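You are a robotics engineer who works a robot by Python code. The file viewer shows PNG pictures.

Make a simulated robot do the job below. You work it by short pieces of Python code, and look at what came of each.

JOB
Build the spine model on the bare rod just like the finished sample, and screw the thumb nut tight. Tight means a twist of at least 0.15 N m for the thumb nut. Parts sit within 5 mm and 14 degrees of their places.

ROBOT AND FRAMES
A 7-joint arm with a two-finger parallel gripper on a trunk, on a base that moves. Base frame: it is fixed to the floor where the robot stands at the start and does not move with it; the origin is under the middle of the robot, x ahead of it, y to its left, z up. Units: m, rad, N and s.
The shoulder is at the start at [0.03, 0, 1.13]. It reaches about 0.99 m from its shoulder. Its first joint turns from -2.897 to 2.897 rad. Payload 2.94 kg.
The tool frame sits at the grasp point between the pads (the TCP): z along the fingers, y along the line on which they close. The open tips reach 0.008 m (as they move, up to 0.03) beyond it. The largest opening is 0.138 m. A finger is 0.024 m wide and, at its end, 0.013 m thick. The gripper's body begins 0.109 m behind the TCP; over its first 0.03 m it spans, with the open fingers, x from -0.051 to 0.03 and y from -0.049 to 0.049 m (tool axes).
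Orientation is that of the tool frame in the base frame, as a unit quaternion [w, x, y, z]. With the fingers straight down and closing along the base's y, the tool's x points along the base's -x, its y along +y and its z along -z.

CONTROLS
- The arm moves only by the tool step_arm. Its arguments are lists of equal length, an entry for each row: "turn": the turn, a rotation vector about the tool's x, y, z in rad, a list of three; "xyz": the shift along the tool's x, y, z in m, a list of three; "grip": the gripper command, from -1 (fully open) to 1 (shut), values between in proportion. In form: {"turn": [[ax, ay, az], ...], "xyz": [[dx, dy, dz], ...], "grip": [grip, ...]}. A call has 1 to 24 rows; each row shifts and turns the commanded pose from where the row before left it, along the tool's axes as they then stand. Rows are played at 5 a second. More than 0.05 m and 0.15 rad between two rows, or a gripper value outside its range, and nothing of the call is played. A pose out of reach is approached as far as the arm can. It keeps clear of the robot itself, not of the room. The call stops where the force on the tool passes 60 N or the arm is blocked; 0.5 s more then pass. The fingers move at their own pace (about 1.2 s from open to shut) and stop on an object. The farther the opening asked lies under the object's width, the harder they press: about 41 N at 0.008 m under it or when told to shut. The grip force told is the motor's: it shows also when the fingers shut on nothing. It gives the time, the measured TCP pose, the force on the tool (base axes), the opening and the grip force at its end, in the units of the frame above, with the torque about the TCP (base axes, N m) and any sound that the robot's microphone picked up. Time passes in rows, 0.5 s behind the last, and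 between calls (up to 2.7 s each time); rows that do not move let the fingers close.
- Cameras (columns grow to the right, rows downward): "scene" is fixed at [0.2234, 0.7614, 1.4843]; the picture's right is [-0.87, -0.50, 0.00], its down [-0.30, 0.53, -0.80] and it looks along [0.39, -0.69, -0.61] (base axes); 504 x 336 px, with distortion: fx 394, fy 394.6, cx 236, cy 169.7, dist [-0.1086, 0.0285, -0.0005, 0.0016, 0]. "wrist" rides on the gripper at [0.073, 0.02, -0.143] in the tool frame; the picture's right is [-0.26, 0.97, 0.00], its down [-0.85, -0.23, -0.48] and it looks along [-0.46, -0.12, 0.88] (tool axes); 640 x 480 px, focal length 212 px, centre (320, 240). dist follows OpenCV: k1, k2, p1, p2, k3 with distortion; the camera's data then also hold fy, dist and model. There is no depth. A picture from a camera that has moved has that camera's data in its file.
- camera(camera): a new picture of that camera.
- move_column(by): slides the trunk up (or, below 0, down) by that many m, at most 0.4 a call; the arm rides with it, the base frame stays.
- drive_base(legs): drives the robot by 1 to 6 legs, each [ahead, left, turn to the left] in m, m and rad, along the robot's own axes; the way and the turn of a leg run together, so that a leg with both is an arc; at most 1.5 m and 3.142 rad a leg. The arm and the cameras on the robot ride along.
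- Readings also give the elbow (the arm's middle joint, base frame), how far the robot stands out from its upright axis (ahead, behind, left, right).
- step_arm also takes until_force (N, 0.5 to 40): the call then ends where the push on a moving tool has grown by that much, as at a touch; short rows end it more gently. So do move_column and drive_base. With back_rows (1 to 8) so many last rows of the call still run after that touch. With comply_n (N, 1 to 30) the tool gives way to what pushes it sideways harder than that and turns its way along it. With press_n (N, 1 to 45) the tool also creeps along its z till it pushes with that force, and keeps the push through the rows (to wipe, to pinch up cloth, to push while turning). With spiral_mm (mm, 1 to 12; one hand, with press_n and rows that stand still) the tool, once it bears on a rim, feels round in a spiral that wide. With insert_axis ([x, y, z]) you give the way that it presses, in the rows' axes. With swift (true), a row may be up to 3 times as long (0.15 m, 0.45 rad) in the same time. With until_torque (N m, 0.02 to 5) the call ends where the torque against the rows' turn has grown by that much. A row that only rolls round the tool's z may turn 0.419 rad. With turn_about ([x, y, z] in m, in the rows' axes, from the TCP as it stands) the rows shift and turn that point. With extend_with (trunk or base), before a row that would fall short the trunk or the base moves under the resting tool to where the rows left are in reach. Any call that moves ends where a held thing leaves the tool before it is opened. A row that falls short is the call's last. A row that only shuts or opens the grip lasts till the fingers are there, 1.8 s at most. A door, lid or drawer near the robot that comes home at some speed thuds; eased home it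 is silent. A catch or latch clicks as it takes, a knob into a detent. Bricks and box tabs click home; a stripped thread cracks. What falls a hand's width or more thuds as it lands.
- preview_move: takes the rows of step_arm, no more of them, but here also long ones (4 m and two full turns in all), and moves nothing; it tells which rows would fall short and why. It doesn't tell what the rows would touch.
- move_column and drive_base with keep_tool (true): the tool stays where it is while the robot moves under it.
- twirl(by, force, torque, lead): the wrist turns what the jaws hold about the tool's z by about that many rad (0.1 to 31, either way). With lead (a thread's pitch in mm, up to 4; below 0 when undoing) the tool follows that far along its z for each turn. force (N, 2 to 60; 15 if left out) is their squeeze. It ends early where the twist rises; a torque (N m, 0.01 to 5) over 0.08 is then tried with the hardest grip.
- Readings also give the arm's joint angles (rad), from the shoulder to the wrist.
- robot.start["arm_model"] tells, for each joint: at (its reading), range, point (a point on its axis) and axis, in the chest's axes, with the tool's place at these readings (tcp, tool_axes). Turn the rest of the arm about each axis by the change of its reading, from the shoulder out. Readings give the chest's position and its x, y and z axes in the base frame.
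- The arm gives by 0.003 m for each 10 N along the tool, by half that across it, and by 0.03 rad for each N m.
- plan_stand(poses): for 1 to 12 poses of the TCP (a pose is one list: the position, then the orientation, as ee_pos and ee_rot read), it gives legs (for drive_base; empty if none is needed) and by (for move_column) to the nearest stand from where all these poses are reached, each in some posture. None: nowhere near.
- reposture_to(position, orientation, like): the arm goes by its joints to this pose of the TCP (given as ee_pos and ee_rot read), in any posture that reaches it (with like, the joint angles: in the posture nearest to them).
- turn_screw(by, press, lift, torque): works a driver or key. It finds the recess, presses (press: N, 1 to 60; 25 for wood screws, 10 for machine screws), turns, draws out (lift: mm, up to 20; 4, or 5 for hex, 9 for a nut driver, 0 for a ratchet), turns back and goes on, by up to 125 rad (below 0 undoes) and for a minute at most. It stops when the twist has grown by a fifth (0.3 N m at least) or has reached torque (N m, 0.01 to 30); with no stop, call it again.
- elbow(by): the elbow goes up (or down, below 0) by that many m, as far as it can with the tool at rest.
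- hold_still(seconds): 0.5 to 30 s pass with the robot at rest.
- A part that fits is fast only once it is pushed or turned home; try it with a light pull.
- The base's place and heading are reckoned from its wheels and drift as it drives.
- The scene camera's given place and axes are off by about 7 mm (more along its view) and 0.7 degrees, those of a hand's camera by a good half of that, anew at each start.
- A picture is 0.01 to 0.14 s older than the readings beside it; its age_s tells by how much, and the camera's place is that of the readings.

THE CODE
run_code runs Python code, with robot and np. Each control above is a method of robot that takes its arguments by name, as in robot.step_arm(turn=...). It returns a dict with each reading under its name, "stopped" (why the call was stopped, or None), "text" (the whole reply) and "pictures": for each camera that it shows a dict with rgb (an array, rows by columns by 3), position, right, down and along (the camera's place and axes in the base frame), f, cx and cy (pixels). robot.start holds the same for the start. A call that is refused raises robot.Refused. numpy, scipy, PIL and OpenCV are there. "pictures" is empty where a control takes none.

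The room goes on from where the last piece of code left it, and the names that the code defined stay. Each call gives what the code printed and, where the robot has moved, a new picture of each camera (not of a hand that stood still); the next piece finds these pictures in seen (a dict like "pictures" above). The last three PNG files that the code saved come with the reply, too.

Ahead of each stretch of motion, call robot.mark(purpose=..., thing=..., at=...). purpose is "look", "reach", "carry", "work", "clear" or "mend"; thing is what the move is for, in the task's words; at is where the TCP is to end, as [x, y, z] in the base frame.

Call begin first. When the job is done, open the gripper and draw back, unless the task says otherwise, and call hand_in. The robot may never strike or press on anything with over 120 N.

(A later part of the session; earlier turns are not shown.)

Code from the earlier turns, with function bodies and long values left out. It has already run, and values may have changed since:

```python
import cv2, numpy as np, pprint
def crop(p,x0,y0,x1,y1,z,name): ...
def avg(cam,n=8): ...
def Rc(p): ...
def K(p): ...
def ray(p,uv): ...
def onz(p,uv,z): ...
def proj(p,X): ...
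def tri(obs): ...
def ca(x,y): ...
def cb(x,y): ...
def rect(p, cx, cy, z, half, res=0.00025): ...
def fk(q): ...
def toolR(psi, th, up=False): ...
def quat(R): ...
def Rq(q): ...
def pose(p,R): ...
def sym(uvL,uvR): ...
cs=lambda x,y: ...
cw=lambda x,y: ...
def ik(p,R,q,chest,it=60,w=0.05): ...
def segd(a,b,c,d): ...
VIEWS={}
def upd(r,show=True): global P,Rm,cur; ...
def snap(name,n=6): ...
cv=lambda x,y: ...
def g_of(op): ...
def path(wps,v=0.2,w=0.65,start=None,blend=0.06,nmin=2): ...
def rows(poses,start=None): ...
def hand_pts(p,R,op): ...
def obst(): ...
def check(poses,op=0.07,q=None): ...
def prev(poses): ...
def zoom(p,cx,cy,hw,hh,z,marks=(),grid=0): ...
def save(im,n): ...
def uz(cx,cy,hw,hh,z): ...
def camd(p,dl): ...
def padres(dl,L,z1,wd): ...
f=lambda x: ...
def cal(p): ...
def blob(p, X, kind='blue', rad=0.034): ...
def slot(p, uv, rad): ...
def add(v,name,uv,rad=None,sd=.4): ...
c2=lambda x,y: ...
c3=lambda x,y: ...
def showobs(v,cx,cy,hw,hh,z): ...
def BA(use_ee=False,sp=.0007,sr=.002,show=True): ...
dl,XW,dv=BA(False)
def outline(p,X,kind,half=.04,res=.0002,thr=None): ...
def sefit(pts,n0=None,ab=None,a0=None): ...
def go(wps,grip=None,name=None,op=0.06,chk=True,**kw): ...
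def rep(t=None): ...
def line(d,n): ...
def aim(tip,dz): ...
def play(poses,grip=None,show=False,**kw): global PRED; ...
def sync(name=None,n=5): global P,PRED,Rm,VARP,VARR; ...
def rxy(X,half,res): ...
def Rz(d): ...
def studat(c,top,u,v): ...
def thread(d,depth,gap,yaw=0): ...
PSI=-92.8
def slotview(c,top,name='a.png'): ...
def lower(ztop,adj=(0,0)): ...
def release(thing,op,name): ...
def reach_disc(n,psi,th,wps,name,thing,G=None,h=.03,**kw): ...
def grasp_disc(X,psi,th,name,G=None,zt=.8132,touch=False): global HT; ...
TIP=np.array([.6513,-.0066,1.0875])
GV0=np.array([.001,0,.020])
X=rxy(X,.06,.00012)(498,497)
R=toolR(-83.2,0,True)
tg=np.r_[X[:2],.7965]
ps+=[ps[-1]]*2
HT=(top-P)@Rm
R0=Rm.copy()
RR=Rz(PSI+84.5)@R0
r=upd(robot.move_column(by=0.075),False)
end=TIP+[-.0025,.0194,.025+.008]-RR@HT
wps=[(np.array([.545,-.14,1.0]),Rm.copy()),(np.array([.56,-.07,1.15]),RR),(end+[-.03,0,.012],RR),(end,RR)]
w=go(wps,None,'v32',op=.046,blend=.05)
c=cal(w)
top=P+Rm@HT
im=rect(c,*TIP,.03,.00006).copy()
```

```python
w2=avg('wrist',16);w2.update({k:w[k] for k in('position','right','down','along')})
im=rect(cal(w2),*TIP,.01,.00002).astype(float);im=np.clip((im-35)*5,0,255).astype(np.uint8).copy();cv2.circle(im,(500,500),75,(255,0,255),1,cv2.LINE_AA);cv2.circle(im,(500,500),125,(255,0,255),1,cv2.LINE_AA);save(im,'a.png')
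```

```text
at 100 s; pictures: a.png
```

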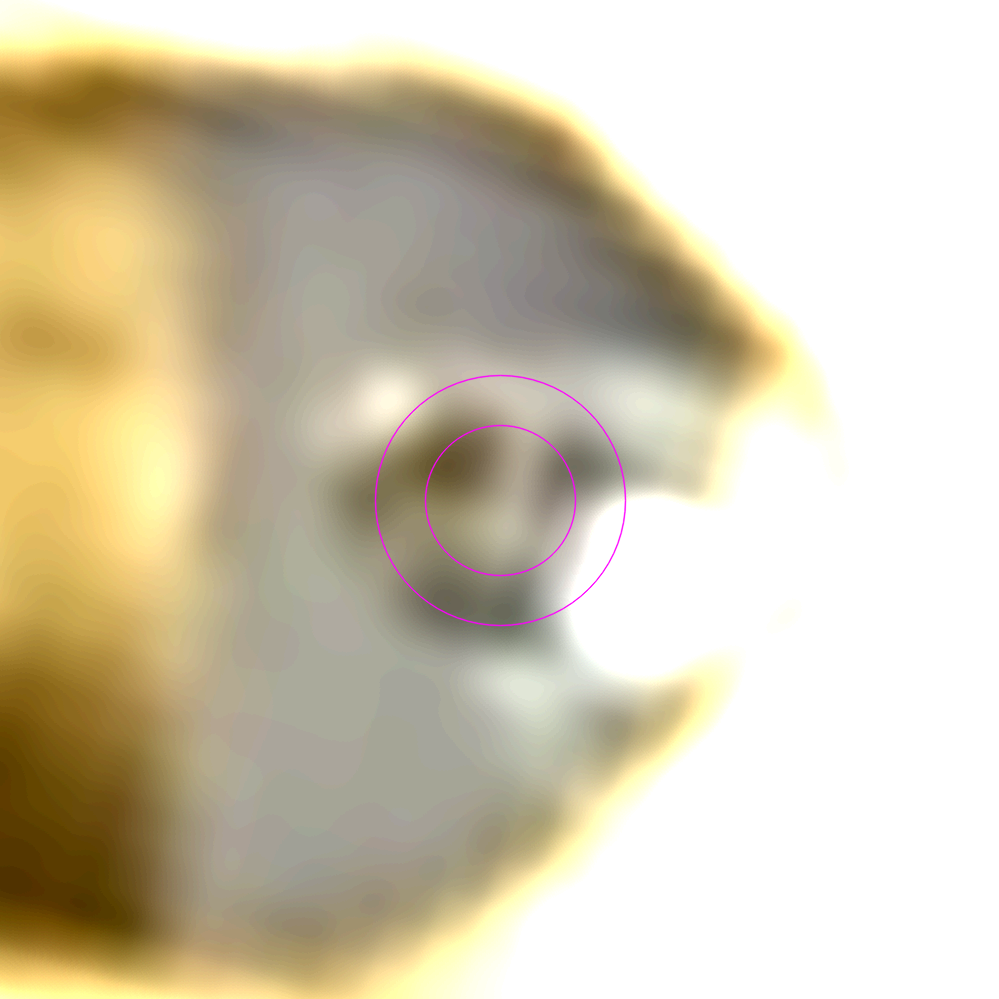

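```python
def thread2(tip,thick,depth,yaw=0):
    R=Rz(yaw)@Rm;a=tip+[0,0,thick+.005]-R@HT;n=int(np.ceil(depth/.005))
    m=max(1,int(np.ceil(np.linalg.norm(a-P)/.005)))
    ps=[(P+(a-P)*(i+1)/m,R) for i in range(m)]+[(a+[0,0,-depth*(i+1)/n],R) for i in range(n)]
    r=play(ps,until_force=6);w=sync('t');rep(ps[-1]);return w
w=thread2(TIP+[-.0003,.0005,0],.025,.033);c=cal(w);top=P+Rm@HT;print(top);slotview(c,top)
```

```text
stop None | Pc [ 0.6514 -0.0051  1.0954] ee-Pc [0.4 0.3 0.4] F [-1.0, -2.3, -0.7] M [-0.08, -0.02, -0.01] open 0.0452 24.1 
   q [0.426, 0.173, 0.042, 2.098, -0.01, 0.867, -1.929] elb [0.386, 0.1025, 1.5634] chest [0.2644, 0.1417, 1.218] []
   err mm [ 0.  -0.2 -0.2] deg [-0.05  0.05  0.03]
[ 0.651  -0.0063  1.0843]
centred stud would show at 260 287
at 103 s; pictures: scene, wrist, a.png
```

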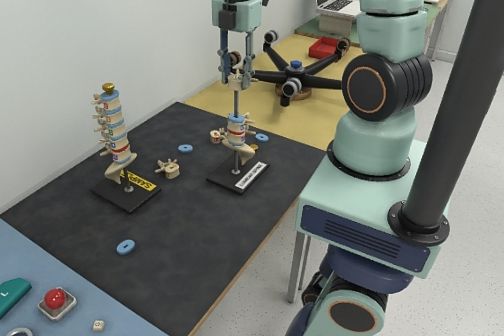

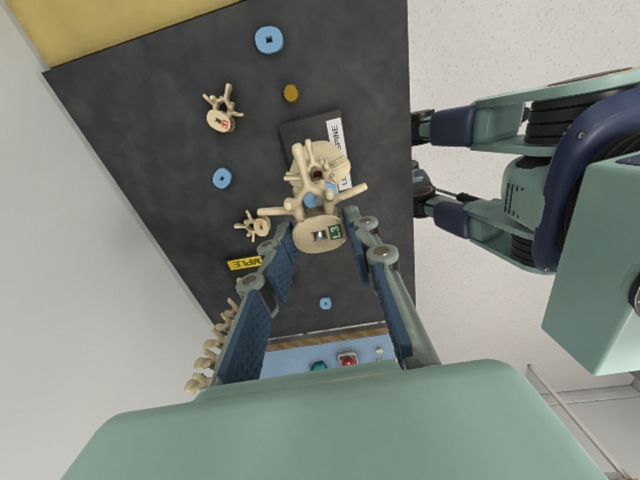

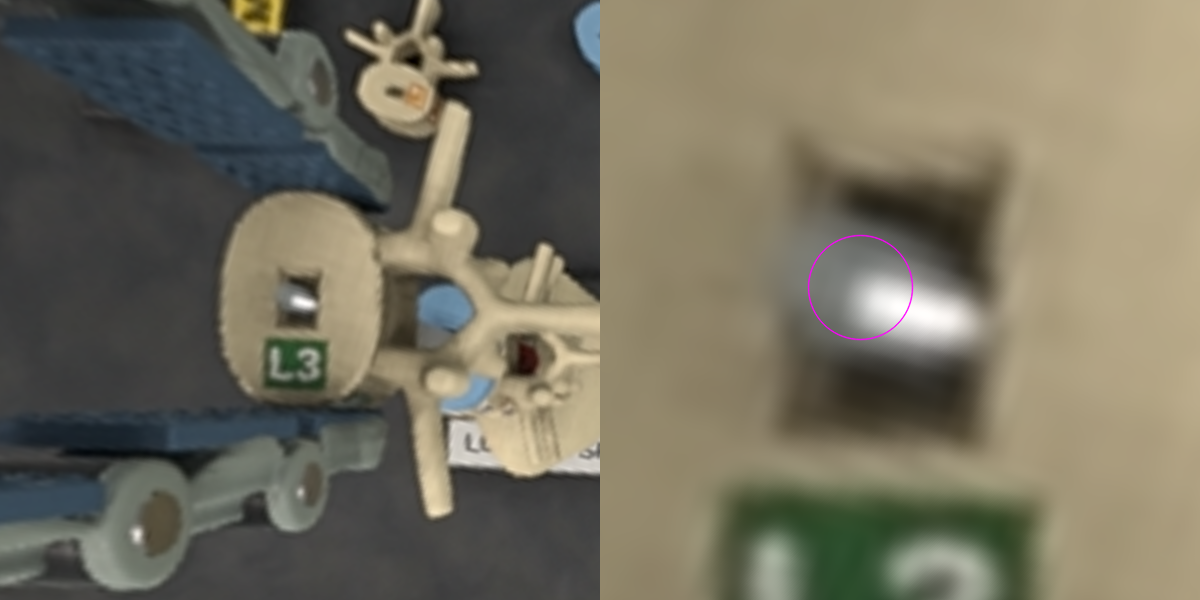

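```python
lower(1.0065,(-.0002,-.0006));w=release('vertebra L3',.066,'v33');STACK=1.004
c27=cal(VIEWS['v26']);X=onz(c27,slot(VIEWS['v26'],(452,189),7),.788);pts,im=outline(c27,X,'blue',thr=.8);x,e=sefit(pts);print(X,np.degrees(x[2]));XW['dB']=X
GD0=np.array([0,0,.0265]);R=toolR(-12,0,True);tg=np.r_[X[:2],.7845]
wps=[(P+[0,.06,.03],Rm.copy()),(np.array([.69,.24,1.0]),toolR(-45,0,True))]
ps=path(wps+[(tg-R@GD0+[0,0,.03],R)]);check(ps[2:],.064);prev(ps)
```

```text
stop None | Pc [ 0.6518 -0.0056  1.0176] ee-Pc [ 0.6 -0.3 -0.2] F [0.0, 0.5, 0.2] M [0.0, -0.01, 0.01] open 0.0452 24.4 
   q [0.424, 0.325, 0.04, 2.171, -0.019, 0.644, -1.922] elb [0.4288, 0.0801, 1.5485] chest [0.2644, 0.1419, 1.218] []
   err mm [ 0.6  0.  -0. ] deg [ 0.04 -0.03 -0.04]
stop None | Pc [ 0.6518 -0.0056  1.0176] ee-Pc [ 0.6 -0.3 -0.2] F [0.3, 0.0, 0.4] M [-0.01, 0.0, -0.02] open 0.0656 0.2 
   q [0.426, 0.326, 0.04, 2.171, -0.019, 0.644, -1.922] elb [0.4288, 0.0801, 1.5485] chest [0.2644, 0.1419, 1.218] []
[0.7455 0.3548 0.788 ] 79.01969208096196
rows 14 hand clear (np.float64(0.034), 0, 5, 'stack') forearm clear (np.float64(0.102), 11, 'sample') ikerr 0.0000 q end [-0.28  0.94  0.2   1.74 -0.35  0.5  -2.22]
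every row is in reach
at 106 s; pictures: scene, wrist, b.png
```

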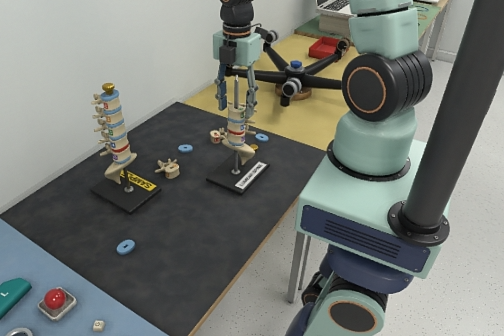

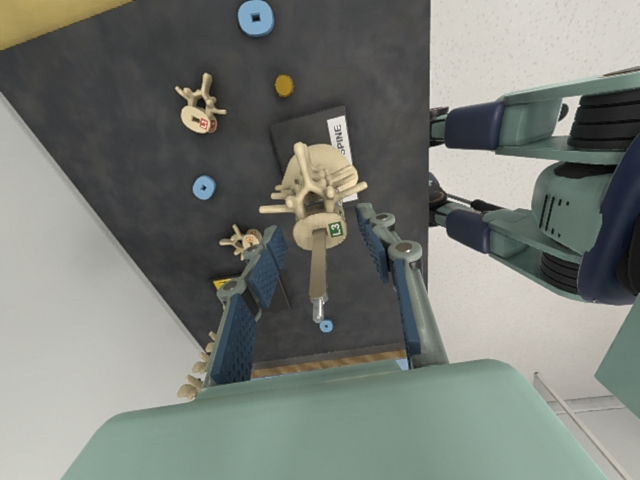

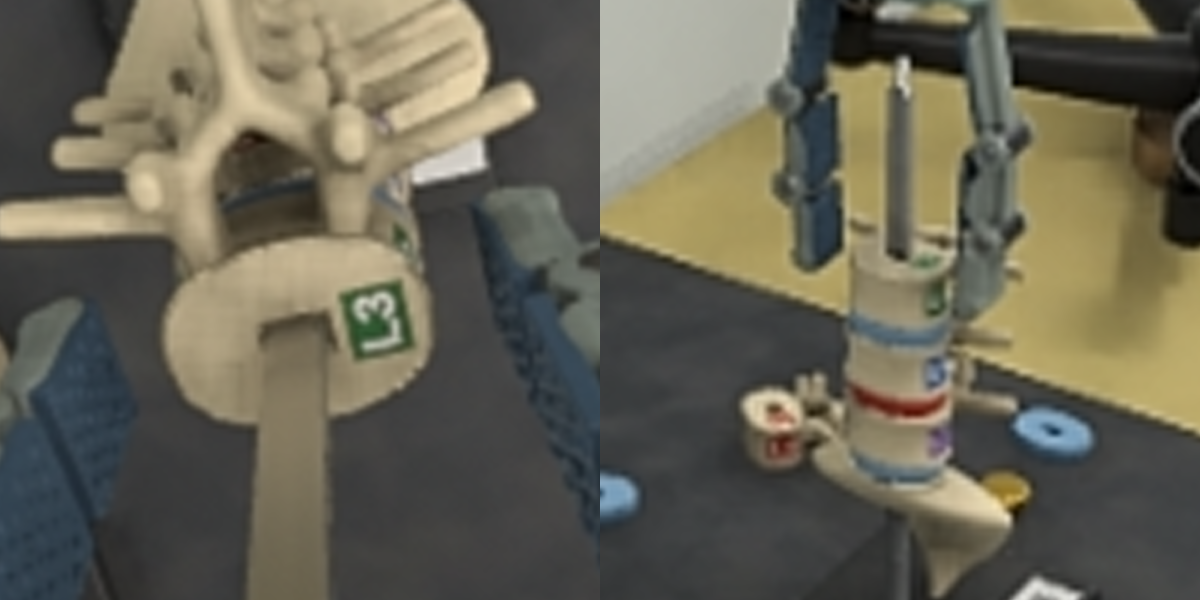

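```python
STACK=1.003;XW['dB']=np.array([.743,.3545,.788])
X,x=reach_disc('dB',-11.5,0,wps,'v34','third blue disc',G=GD0)
```

```text
rows 16 hand clear (np.float64(0.0), 0, 5, 'stack') forearm clear (np.float64(0.103), 13, 'sample') ikerr 0.0000 q end [-0.29  0.93  0.2   1.75 -0.35  0.49 -2.22]
stop None | Pc [0.7432 0.3548 0.8412] ee-Pc [ 0.8 -0.3  0.3] F [-0.4, 0.0, -0.2] M [0.0, -0.01, 0.04] open 0.0617 0.0 
   q [-0.216, 0.946, 0.298, 1.756, -0.513, 0.511, -2.094] elb [0.596, 0.216, 1.4042] chest [0.2643, 0.1419, 1.2185] []
   err mm [0.2 0.3 1.2] deg [ 0.01 -0.23  0.01]
[0.7427 0.3546 0.788 ] [0.7432 0.3542 1.3872 0.0214 0.0154 2.3333] 79.47790004785783 0.08899810963984388
at 109 s; pictures: scene, wrist, a.png
```

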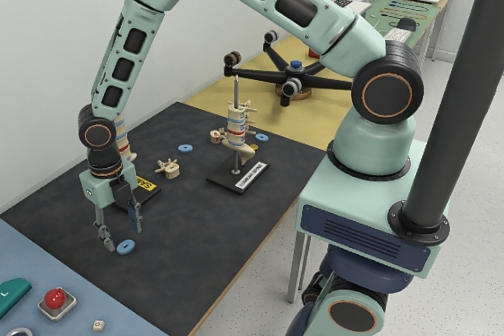

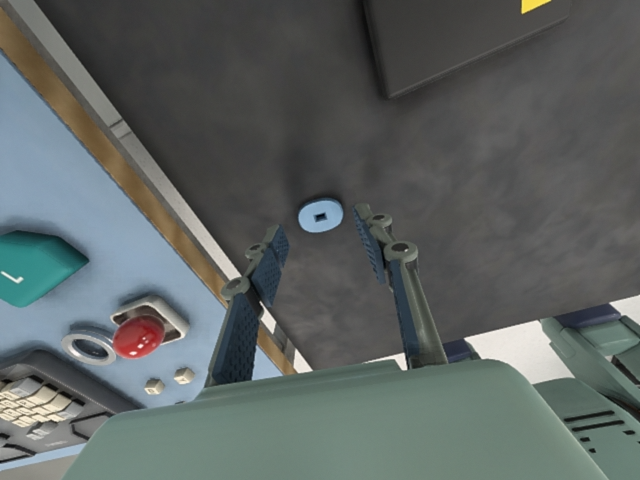

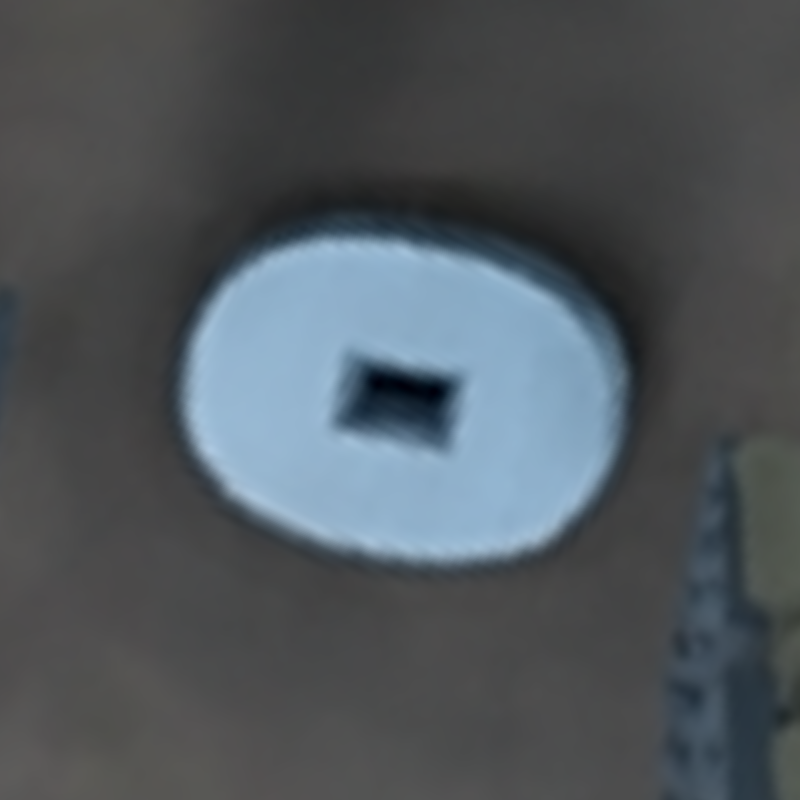

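```python
w,c,top=grasp_disc([.7427,.3545],-10.5,0,'v35',G=GD0,zt=.8115)
```

```text
stop None | Pc [0.7425 0.3544 0.8112] ee-Pc [ 0.2 -0.7 -0.1] F [-0.4, -0.3, 2.0] M [-0.06, 0.02, -0.02] open 0.0451 24.7 
   q [-0.234, 1.018, 0.279, 1.721, -0.539, 0.483, -2.093] elb [0.6072, 0.2252, 1.3786] chest [0.265, 0.1407, 1.2184] []
[0.7423 0.3541 0.7885]
at 112 s; pictures: scene, wrist, a.png
```

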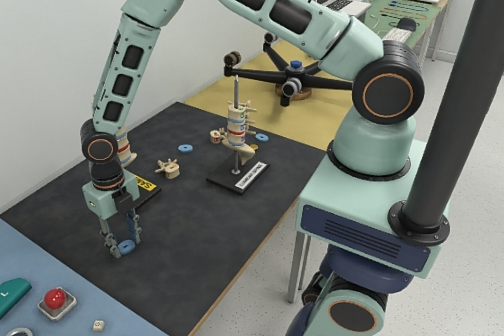

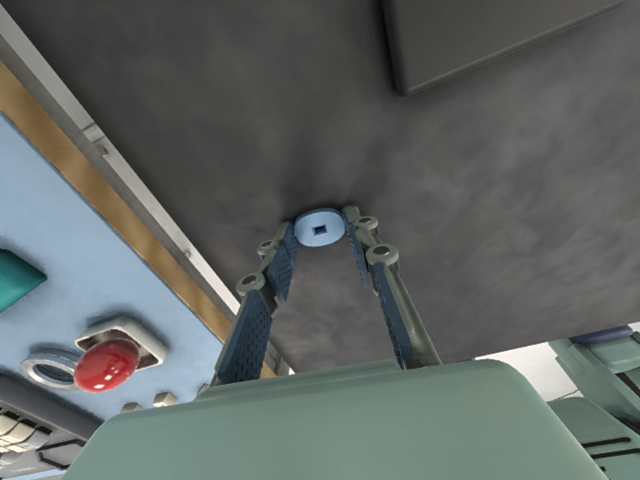

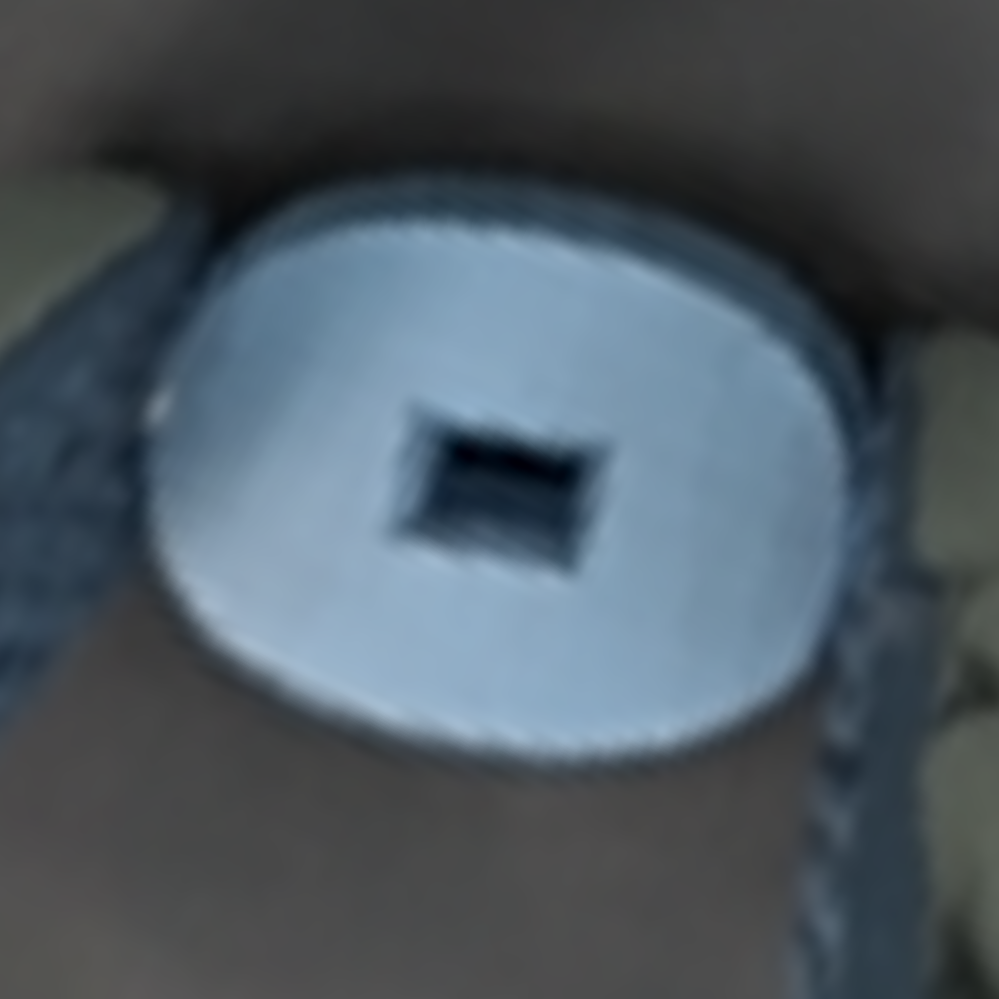

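```python
top=rxy(top,.03,.00006)(499,489);HT=(top-P)@Rm;print(HT)
R0=Rm.copy();RR=Rz(PSI+11.2)@R0
TIP=np.array([.6511,-.0067,1.0875])
robot.mark(purpose='carry',thing='third blue disc',at=[0.651,-0.006,1.036])
end=TIP+[0,.022,.0085+.008]-RR@HT
wps=[(P+[-.01,-.005,.08],Rz(-8)@R0),(np.array([.68,.2,1.08]),Rz(-48)@R0),(end+[0.003,.04,.008],RR),(end,RR)]
w=go(wps,None,'v36',op=.045,blend=.05);c=cal(w);top=P+Rm@HT;print(top)
def tipview(c,name='a.png'):
    im=rect(c,*TIP,.012,.00004).copy();cv2.circle(im,(300,300),62,(255,0,255),1,cv2.LINE_AA);cv2.circle(im,(300,300),37,(255,0,255),1,cv2.LINE_AA)
    save(np.hstack([rect(c,*(P+Rm@HT),.06,.0002),im]),name)
tipview(c)
```

```text
[0.0004 0.0001 0.0227]
rows 17 hand clear (np.float64(0.021), 16, 0, 'rod') forearm clear (np.float64(0.107), 0, 'sample') ikerr 0.0000 q end [ 0.25  0.11 -0.09  2.08  0.01  0.96 -1.88]
stop None | Pc [0.6501 0.014  1.125 ] ee-Pc [-0.1 -0.2 -0.3] F [0.4, 0.2, 0.0] M [0.04, 0.02, 0.0] open 0.0451 24.6 
   q [0.398, 0.113, 0.056, 2.077, -0.002, 0.956, -1.88] elb [0.3633, 0.1111, 1.5732] chest [0.2652, 0.1407, 1.2181] []
   err mm [-1.2 -1.7 -1.6] deg [0.42 0.12 0.05]
[0.6499 0.0137 1.1024]
at 115 s; pictures: scene, wrist, a.png
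```

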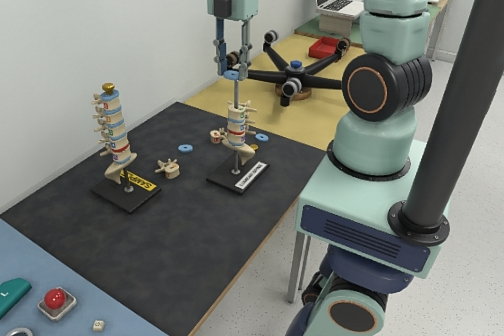

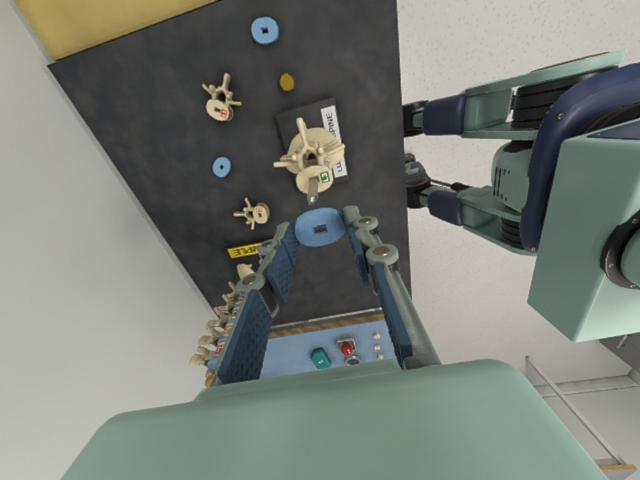

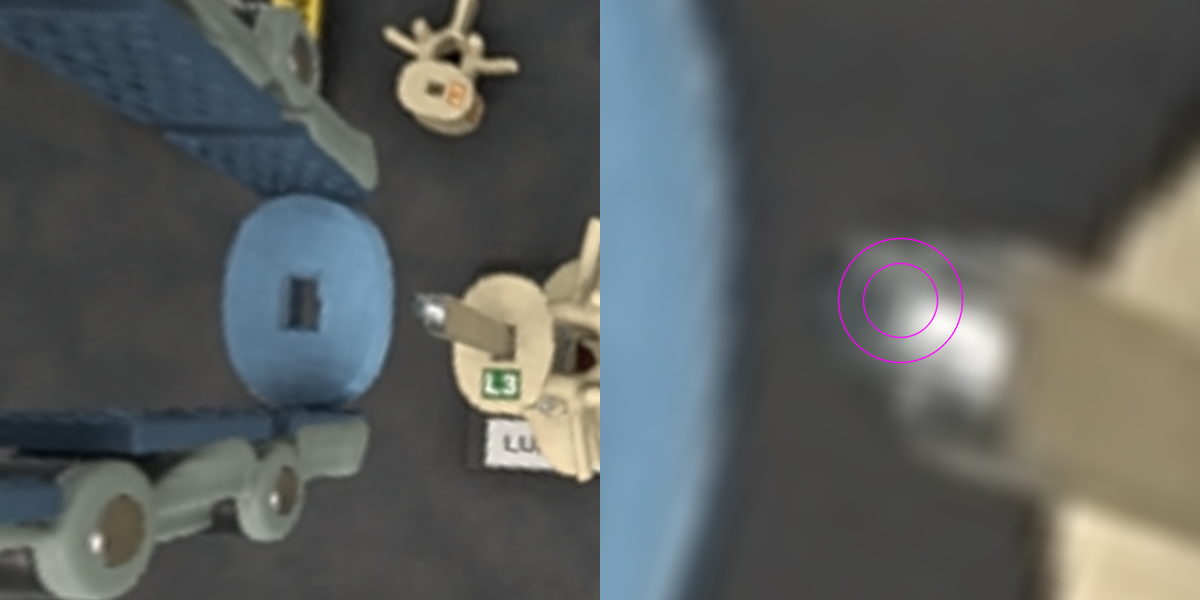

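```python
w=thread2(TIP+[-.0002,.0001,0],.0085,.028);F=cur['contact_force']
assert not cur['stopped']
lower(1.0145,(F[0]*.0002,F[1]*.0002));w=release('third blue disc',.066,'v37');STACK=1.0115
c22=cal(VIEWS['v21']);X=onz(c22,slot(VIEWS['v21'],(425,146),4),.805);print(X);XW['L2']=X;save(rect(c22,*X,.06,.0002),'a.png')
R=toolR(166,0,True);tg=np.r_[X[:2],.7965]
wps=[(P+[0,.05,.04],Rm.copy()),(np.array([.735,.09,1.12]),toolR(-135,0,True)),(np.array([.795,.07,1.02]),toolR(175,0,True)),(tg-R@GV0+[0,0,.10],R),(tg-R@GV0+[0,0,.045],R)]
ps=path(wps,blend=.04);q=check(ps[2:],.064);check([(tg-R@GV0,R)],.064,q);prev(ps+[(tg-R@GV0,R)])
```

```text
stop None | Pc [ 0.6517 -0.0062  1.0956] ee-Pc [ 0.5 -0.3 -0.2] F [-2.5, -2.2, 1.2] M [-0.06, 0.08, 0.0] open 0.0451 24.3 
   q [0.419, 0.18, 0.037, 2.089, -0.012, 0.88, -1.915] elb [0.3845, 0.1035, 1.5647] chest [0.265, 0.1407, 1.2181] []
   err mm [ 0.6  0.1 -0. ] deg [-0.19  0.11  0.01]
stop None | Pc [ 0.6525 -0.0051  1.0381] ee-Pc [ 0.3 -0.4  0.4] F [-2.6, -1.3, 0.4] M [-0.02, 0.07, 0.02] open 0.0451 24.6 
   q [0.419, 0.288, 0.035, 2.147, -0.017, 0.714, -1.911] elb [0.4201, 0.0875, 1.5551] chest [0.265, 0.1406, 1.2181] []
   err mm [1.2 1.6 1. ] deg [-0.12  0.16 -0.03]
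stop None | Pc [ 0.6528 -0.0053  1.0386] ee-Pc [ 0.4 -0.1  0.6] F [0.5, 0.0, 0.6] M [-0.03, 0.0, -0.03] open 0.0655 0.0 
   q [0.417, 0.29, 0.035, 2.145, -0.017, 0.714, -1.909] elb [0.4201, 0.0875, 1.5551] chest [0.2652, 0.1408, 1.2181] []
[0.8131 0.0737 0.805 ]
rows 19 hand clear (np.float64(0.036), 18, 7, 'ssac') forearm clear (np.float64(0.057), 18, 'sample') ikerr 0.0000 q end [ 0.06  0.92 -0.09  1.66  0.14  0.57  0.01]
rows 1 hand clear (np.float64(0.031), 0, 8, 'ssac') forearm clear (np.float64(0.052), 0, 'sample') ikerr 0.0000 q end [ 0.07  1.02 -0.08  1.62  0.14  0.51  0.01]
every row is in reach
at 121 s; pictures: scene, wrist, b.png, a.png
```

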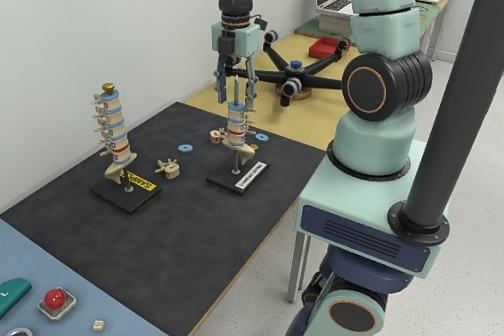

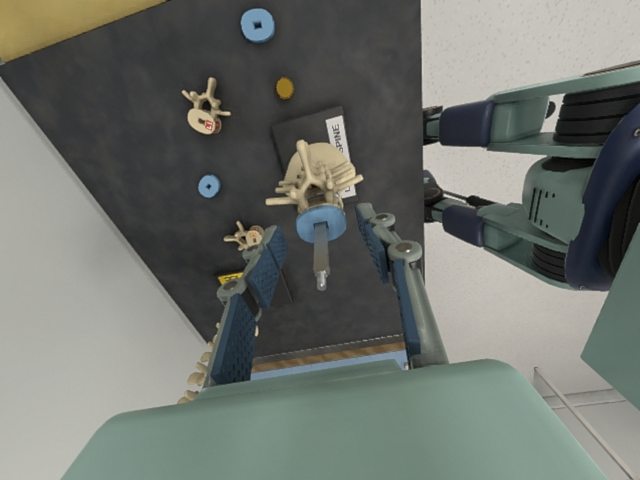

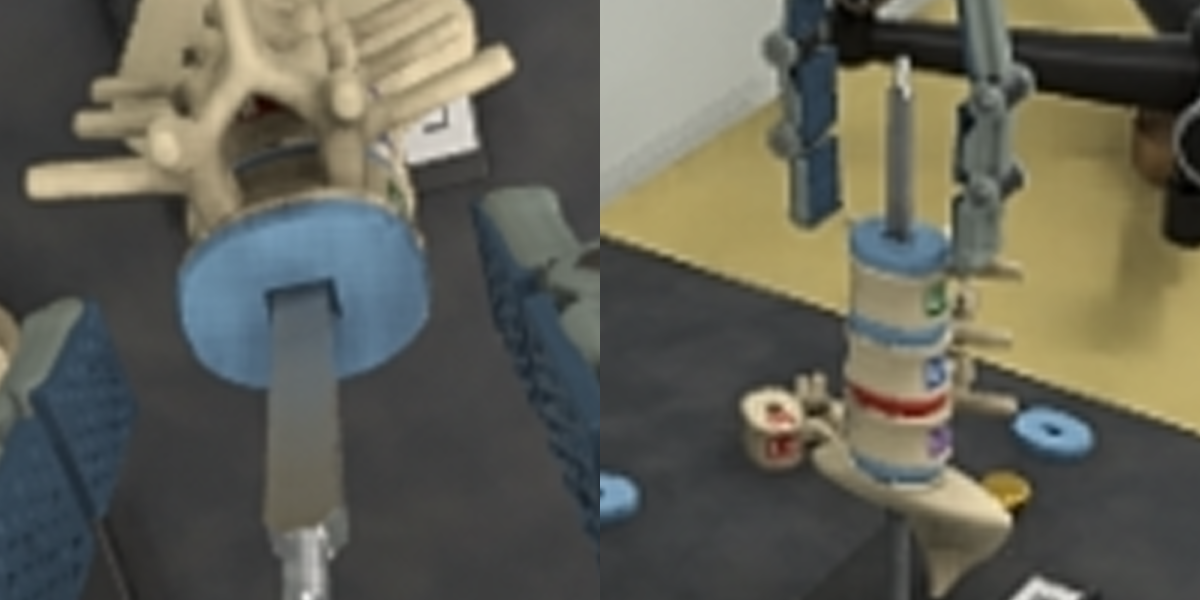

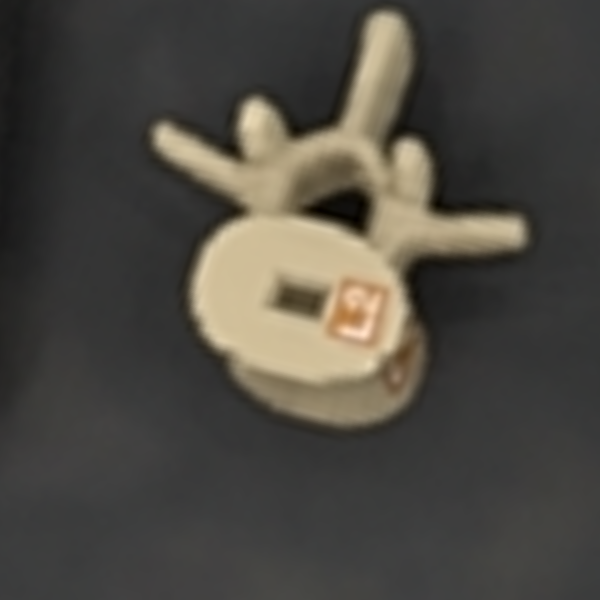

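```python
robot.mark(purpose='reach',thing='vertebra L2',at=[0.813,0.074,0.8165])
GV1=np.array([-.001,0,.020]);R=toolR(165,0,True)
wps=wps[:3]+[(tg-R@GV1+[0,0,.10],R),(tg-R@GV1+[0,0,.045],R)]
w=go(wps,g_of(.066),'v38',op=.066,blend=.04);c=cal(w)
X=onz(c,slot(w,proj(c,np.r_[XW['L2'][:2],.805]),8),.805);print(X)
save(rect(c,*X,.06,.00012),'a.png')
```

```text
rows 21 hand clear (np.float64(0.007), 0, 5, 'stack') forearm clear (np.float64(0.058), 20, 'sample') ikerr 0.0000 q end [ 0.06  0.91 -0.1   1.67  0.14  0.57  0.02]
stop None | Pc [0.8125 0.0742 0.8613] ee-Pc [-0.2 -0.2 -0.6] F [0.0, -0.3, -1.1] M [0.03, 0.03, 0.0] open 0.0655 0.2 
   q [0.042, 0.915, -0.12, 1.67, 0.192, 0.562, -0.017] elb [0.6006, 0.1255, 1.409] chest [0.2652, 0.1408, 1.2181] []
   err mm [ 0.4  0.3 -0.2] deg [ 0.49 -0.33 -0.11]
[0.8142 0.0744 0.805 ]
at 125 s; pictures: scene, wrist, a.png
```

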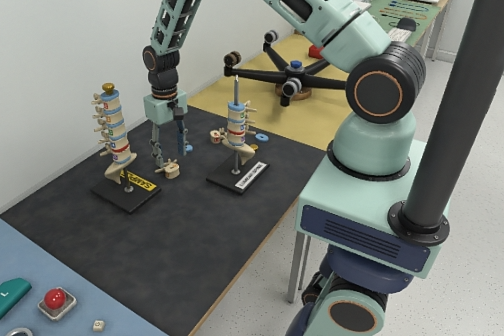

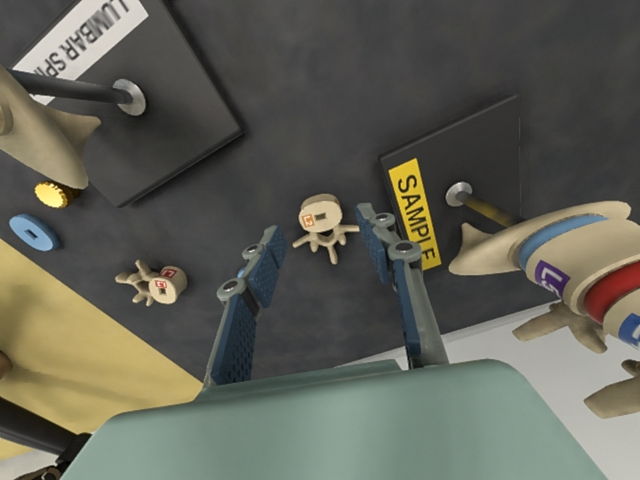

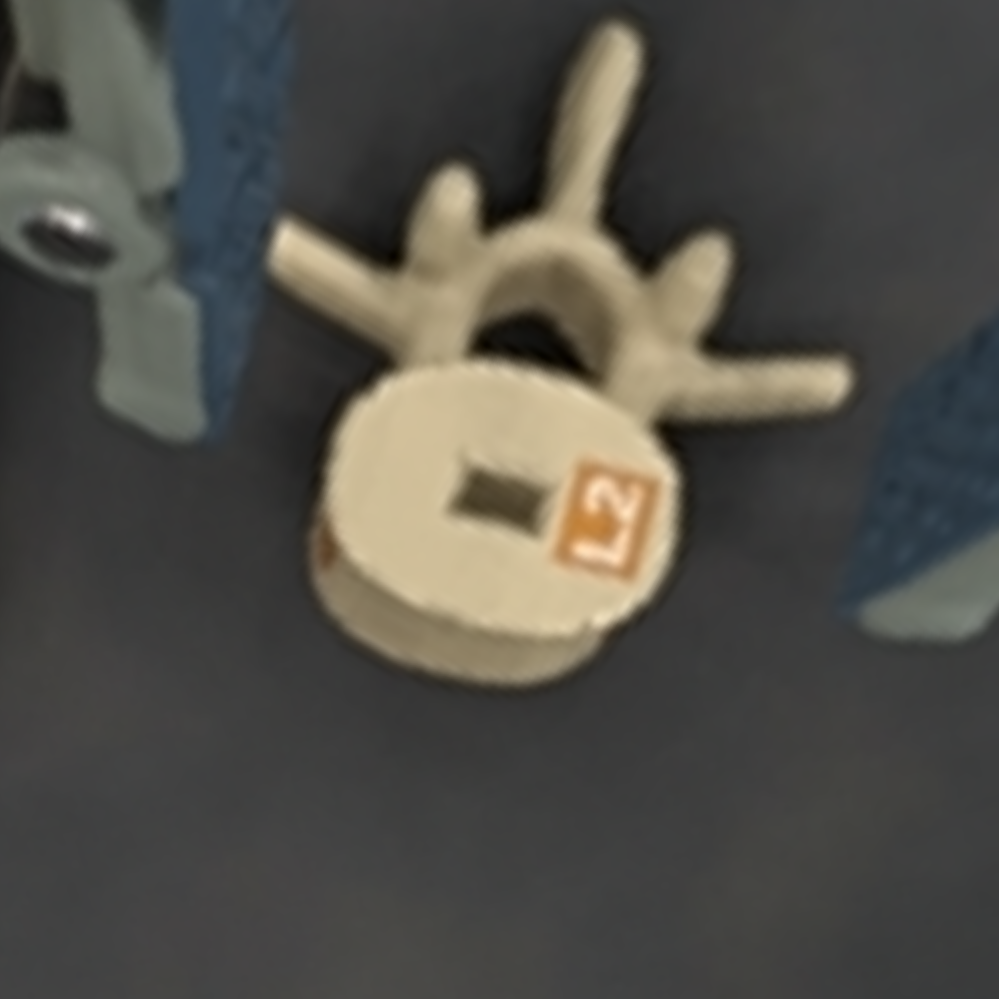

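```python
X=rxy(X,.06,.00012)(503,497);R=toolR(166,0,True);tg=np.r_[X[:2],.7965]
ps=path([(tg-R@GV1,R)],v=.1);ps+=[ps[-1]]*2
r=play(ps,[g_of(.064)]*(len(ps)-2)+[g_of(.037)]*2);w=sync('v39');rep(ps[-1]);c=cal(w)
top=P+Rm@GV1;top[2]=.805
save(rect(c,*top,.06,.00012),'a.png');print(top)
```

```text
stop None | Pc [0.8137 0.0742 0.8165] ee-Pc [ 0.9 -0.4 -0. ] F [0.6, -0.1, 0.2] M [0.02, 0.02, -0.01] open 0.0428 23.5 
   q [0.044, 1.019, -0.112, 1.625, 0.187, 0.506, -0.024] elb [0.6205, 0.1243, 1.3776] chest [0.2652, 0.1408, 1.2181] []
   err mm [ 0.1 -0.1  0. ] deg [-0.07 -0.07  0.05]
[0.8147 0.074  0.805 ]
at 128 s; pictures: scene, wrist, a.png
```

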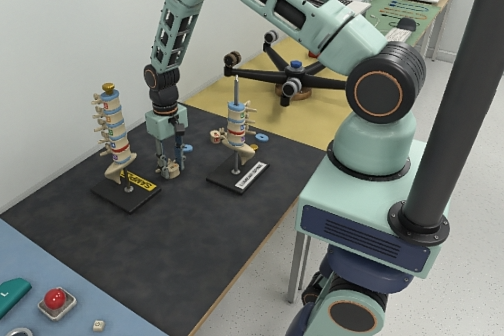

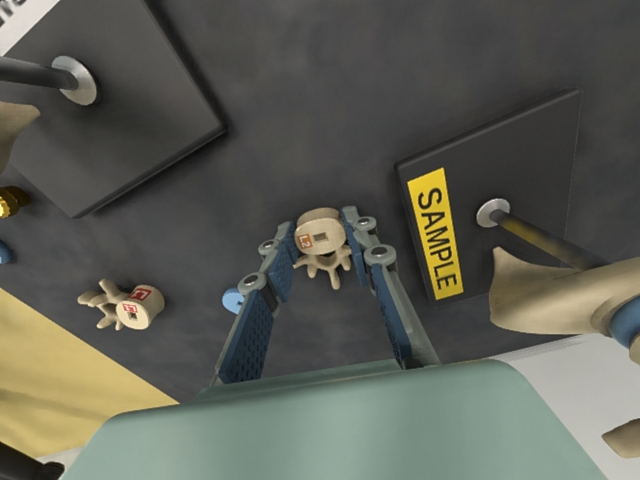

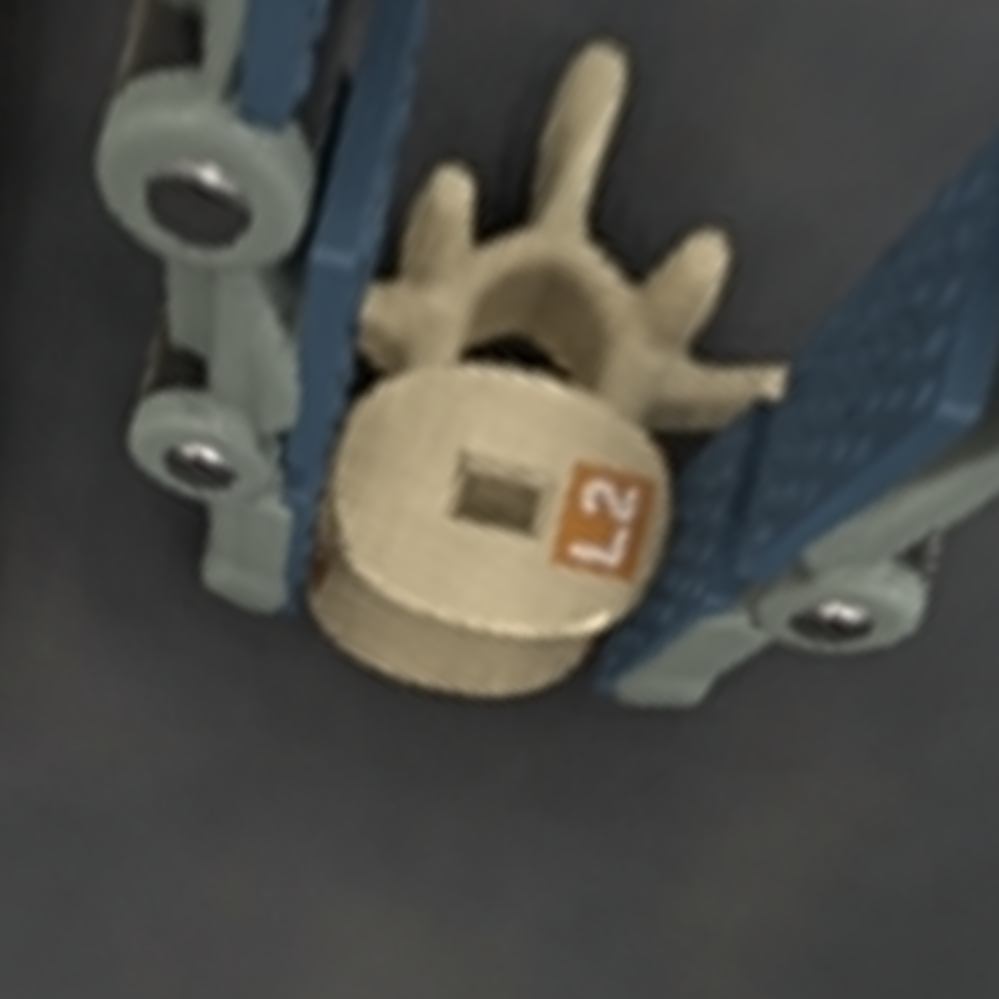

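```python
top=rxy(top,.06,.00012)(501,495);HT=(top-P)@Rm;print(HT)
R0=Rm.copy();RR=Rz(PSI+13.8)@R0
TIP=np.array([.6510,-.0068,1.0875])
robot.mark(purpose='carry',thing='vertebra L2',at=[0.651,-0.006,1.05])
end=TIP+[0.002,-.020,.025+.008]-RR@HT
wps=[(P+[-.003,-.012,.14],R0),(np.array([.775,.015,1.13]),Rz(-35)@R0),(end+[0.04,0,.015],Rz(6)@RR),(end,RR)]
w=go(wps,None,'v40',op=.043,blend=.05);c=cal(w);top=P+Rm@HT;print(top)
tipview(c)
```

```text
[-0.0016  0.      0.0115]
rows 17 hand clear (np.float64(0.017), 15, 0, 'rod') forearm clear (np.float64(0.052), 0, 'sample') ikerr 0.0000 q end [ 0.19  0.15 -0.26  2.02  0.04  0.98  1.15]
stop None | Pc [ 0.6535 -0.0248  1.1331] ee-Pc [ 0.2  0.3 -0. ] F [0.7, -0.2, -0.6] M [-0.01, -0.01, -0.01] open 0.0428 23.8 
   q [-0.082, 0.162, -0.557, 2.018, 0.096, 0.988, 1.094] elb [0.3833, 0.1314, 1.5701] chest [0.2651, 0.1408, 1.2181] []
   err mm [0.4 0.4 1.1] deg [-0.13 -0.06  0.09]
[ 0.6534 -0.0265  1.1216]
at 131 s; pictures: scene, wrist, a.png
```

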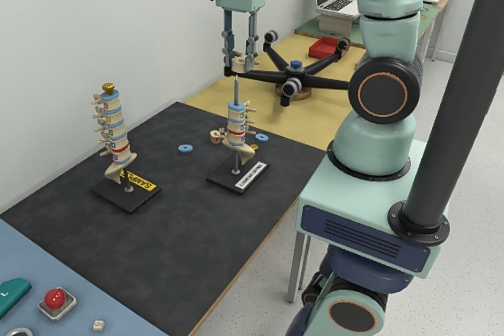

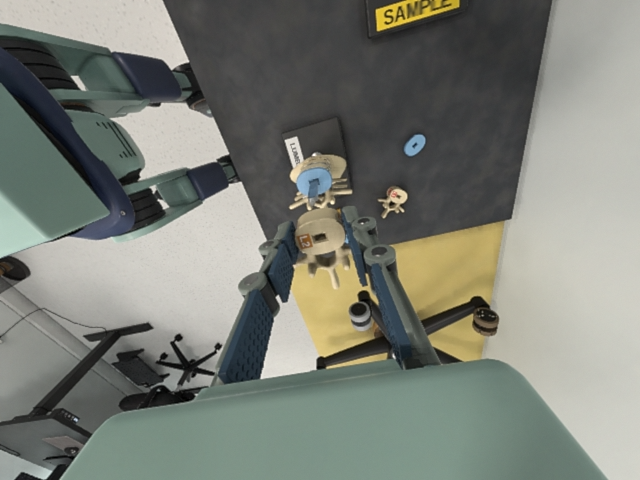

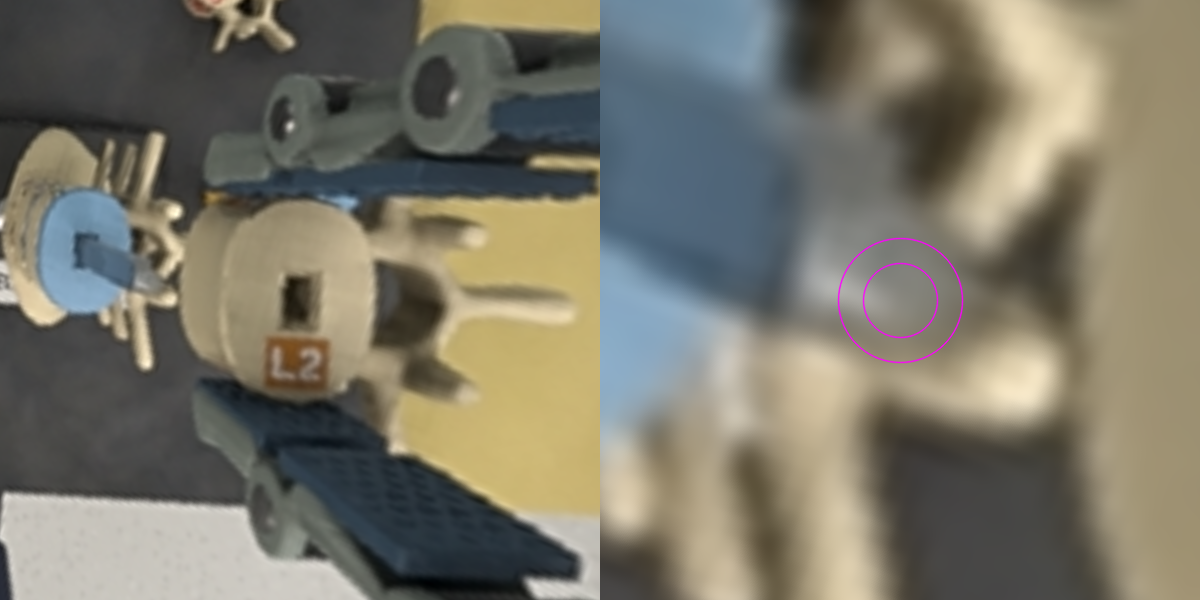

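```python
w=thread2(TIP+[0,0,.001],.025,.034);F=cur['contact_force'];c=cal(w);top=P+Rm@HT;print(top);slotview(c,top)
assert not cur['stopped']
lower(1.0385,(F[0]*.0002,F[1]*.0002));w=release('vertebra L2',.064,'v41');STACK=1.036;c=cal(w)
X=onz(cal(VIEWS['v21']),slot(VIEWS['v21'],(467,220),5),.788);pts,im=outline(cal(VIEWS['v21']),X,'blue',thr=.8);x,e=sefit(pts);print('dC',X,np.degrees(x[2]));XW['dC']=X
X=onz(cal(VIEWS['v31']),slot(VIEWS['v31'],(156,176),8),.788);pts,im=outline(cal(VIEWS['v31']),X,'blue',thr=.8);x,e=sefit(pts);print('dD',X,np.degrees(x[2]));XW['dD']=X
```

```text
stop None | Pc [ 0.6513 -0.0046  1.0963] ee-Pc [ 0.4  0.8 -0. ] F [-0.1, -0.1, -0.2] M [0.01, 0.02, -0.01] open 0.0428 24.2 
   q [-0.101, 0.197, -0.531, 2.096, 0.122, 0.878, 1.124] elb [0.399, 0.1328, 1.5667] chest [0.2652, 0.1408, 1.2181] []
   err mm [0.3 0.6 0.3] deg [-0.05  0.02 -0.15]
[ 0.6512 -0.0062  1.0848]
centred stud would show at 334 312
stop None | Pc [ 0.6518 -0.0052  1.0495] ee-Pc [-0.6  0.1 -0. ] F [-0.7, -0.7, -0.6] M [-0.03, 0.0, 0.01] open 0.0428 23.8 
   q [-0.066, 0.29, -0.503, 2.147, 0.195, 0.749, 1.059] elb [0.4249, 0.1313, 1.556] chest [0.2652, 0.1408, 1.2181] []
   err mm [ 0.5 -0.6 -0.5] deg [-0.03 -0.03 -0.15]
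stop None | Pc [ 0.6518 -0.0052  1.0495] ee-Pc [-0.5  0.1 -0. ] F [0.8, 0.1, 0.6] M [-0.01, 0.0, -0.02] open 0.0645 0.0 
   q [-0.066, 0.29, -0.503, 2.147, 0.195, 0.749, 1.059] elb [0.4282, 0.1322, 1.5546] chest [0.2652, 0.1408, 1.2181] []
dC [ 0.852  -0.0458  0.788 ] -150.81568217877555
dD [ 0.6704 -0.219   0.788 ] 170.28282447395344
at 137 s; pictures: scene, wrist, a.png, b.png
```

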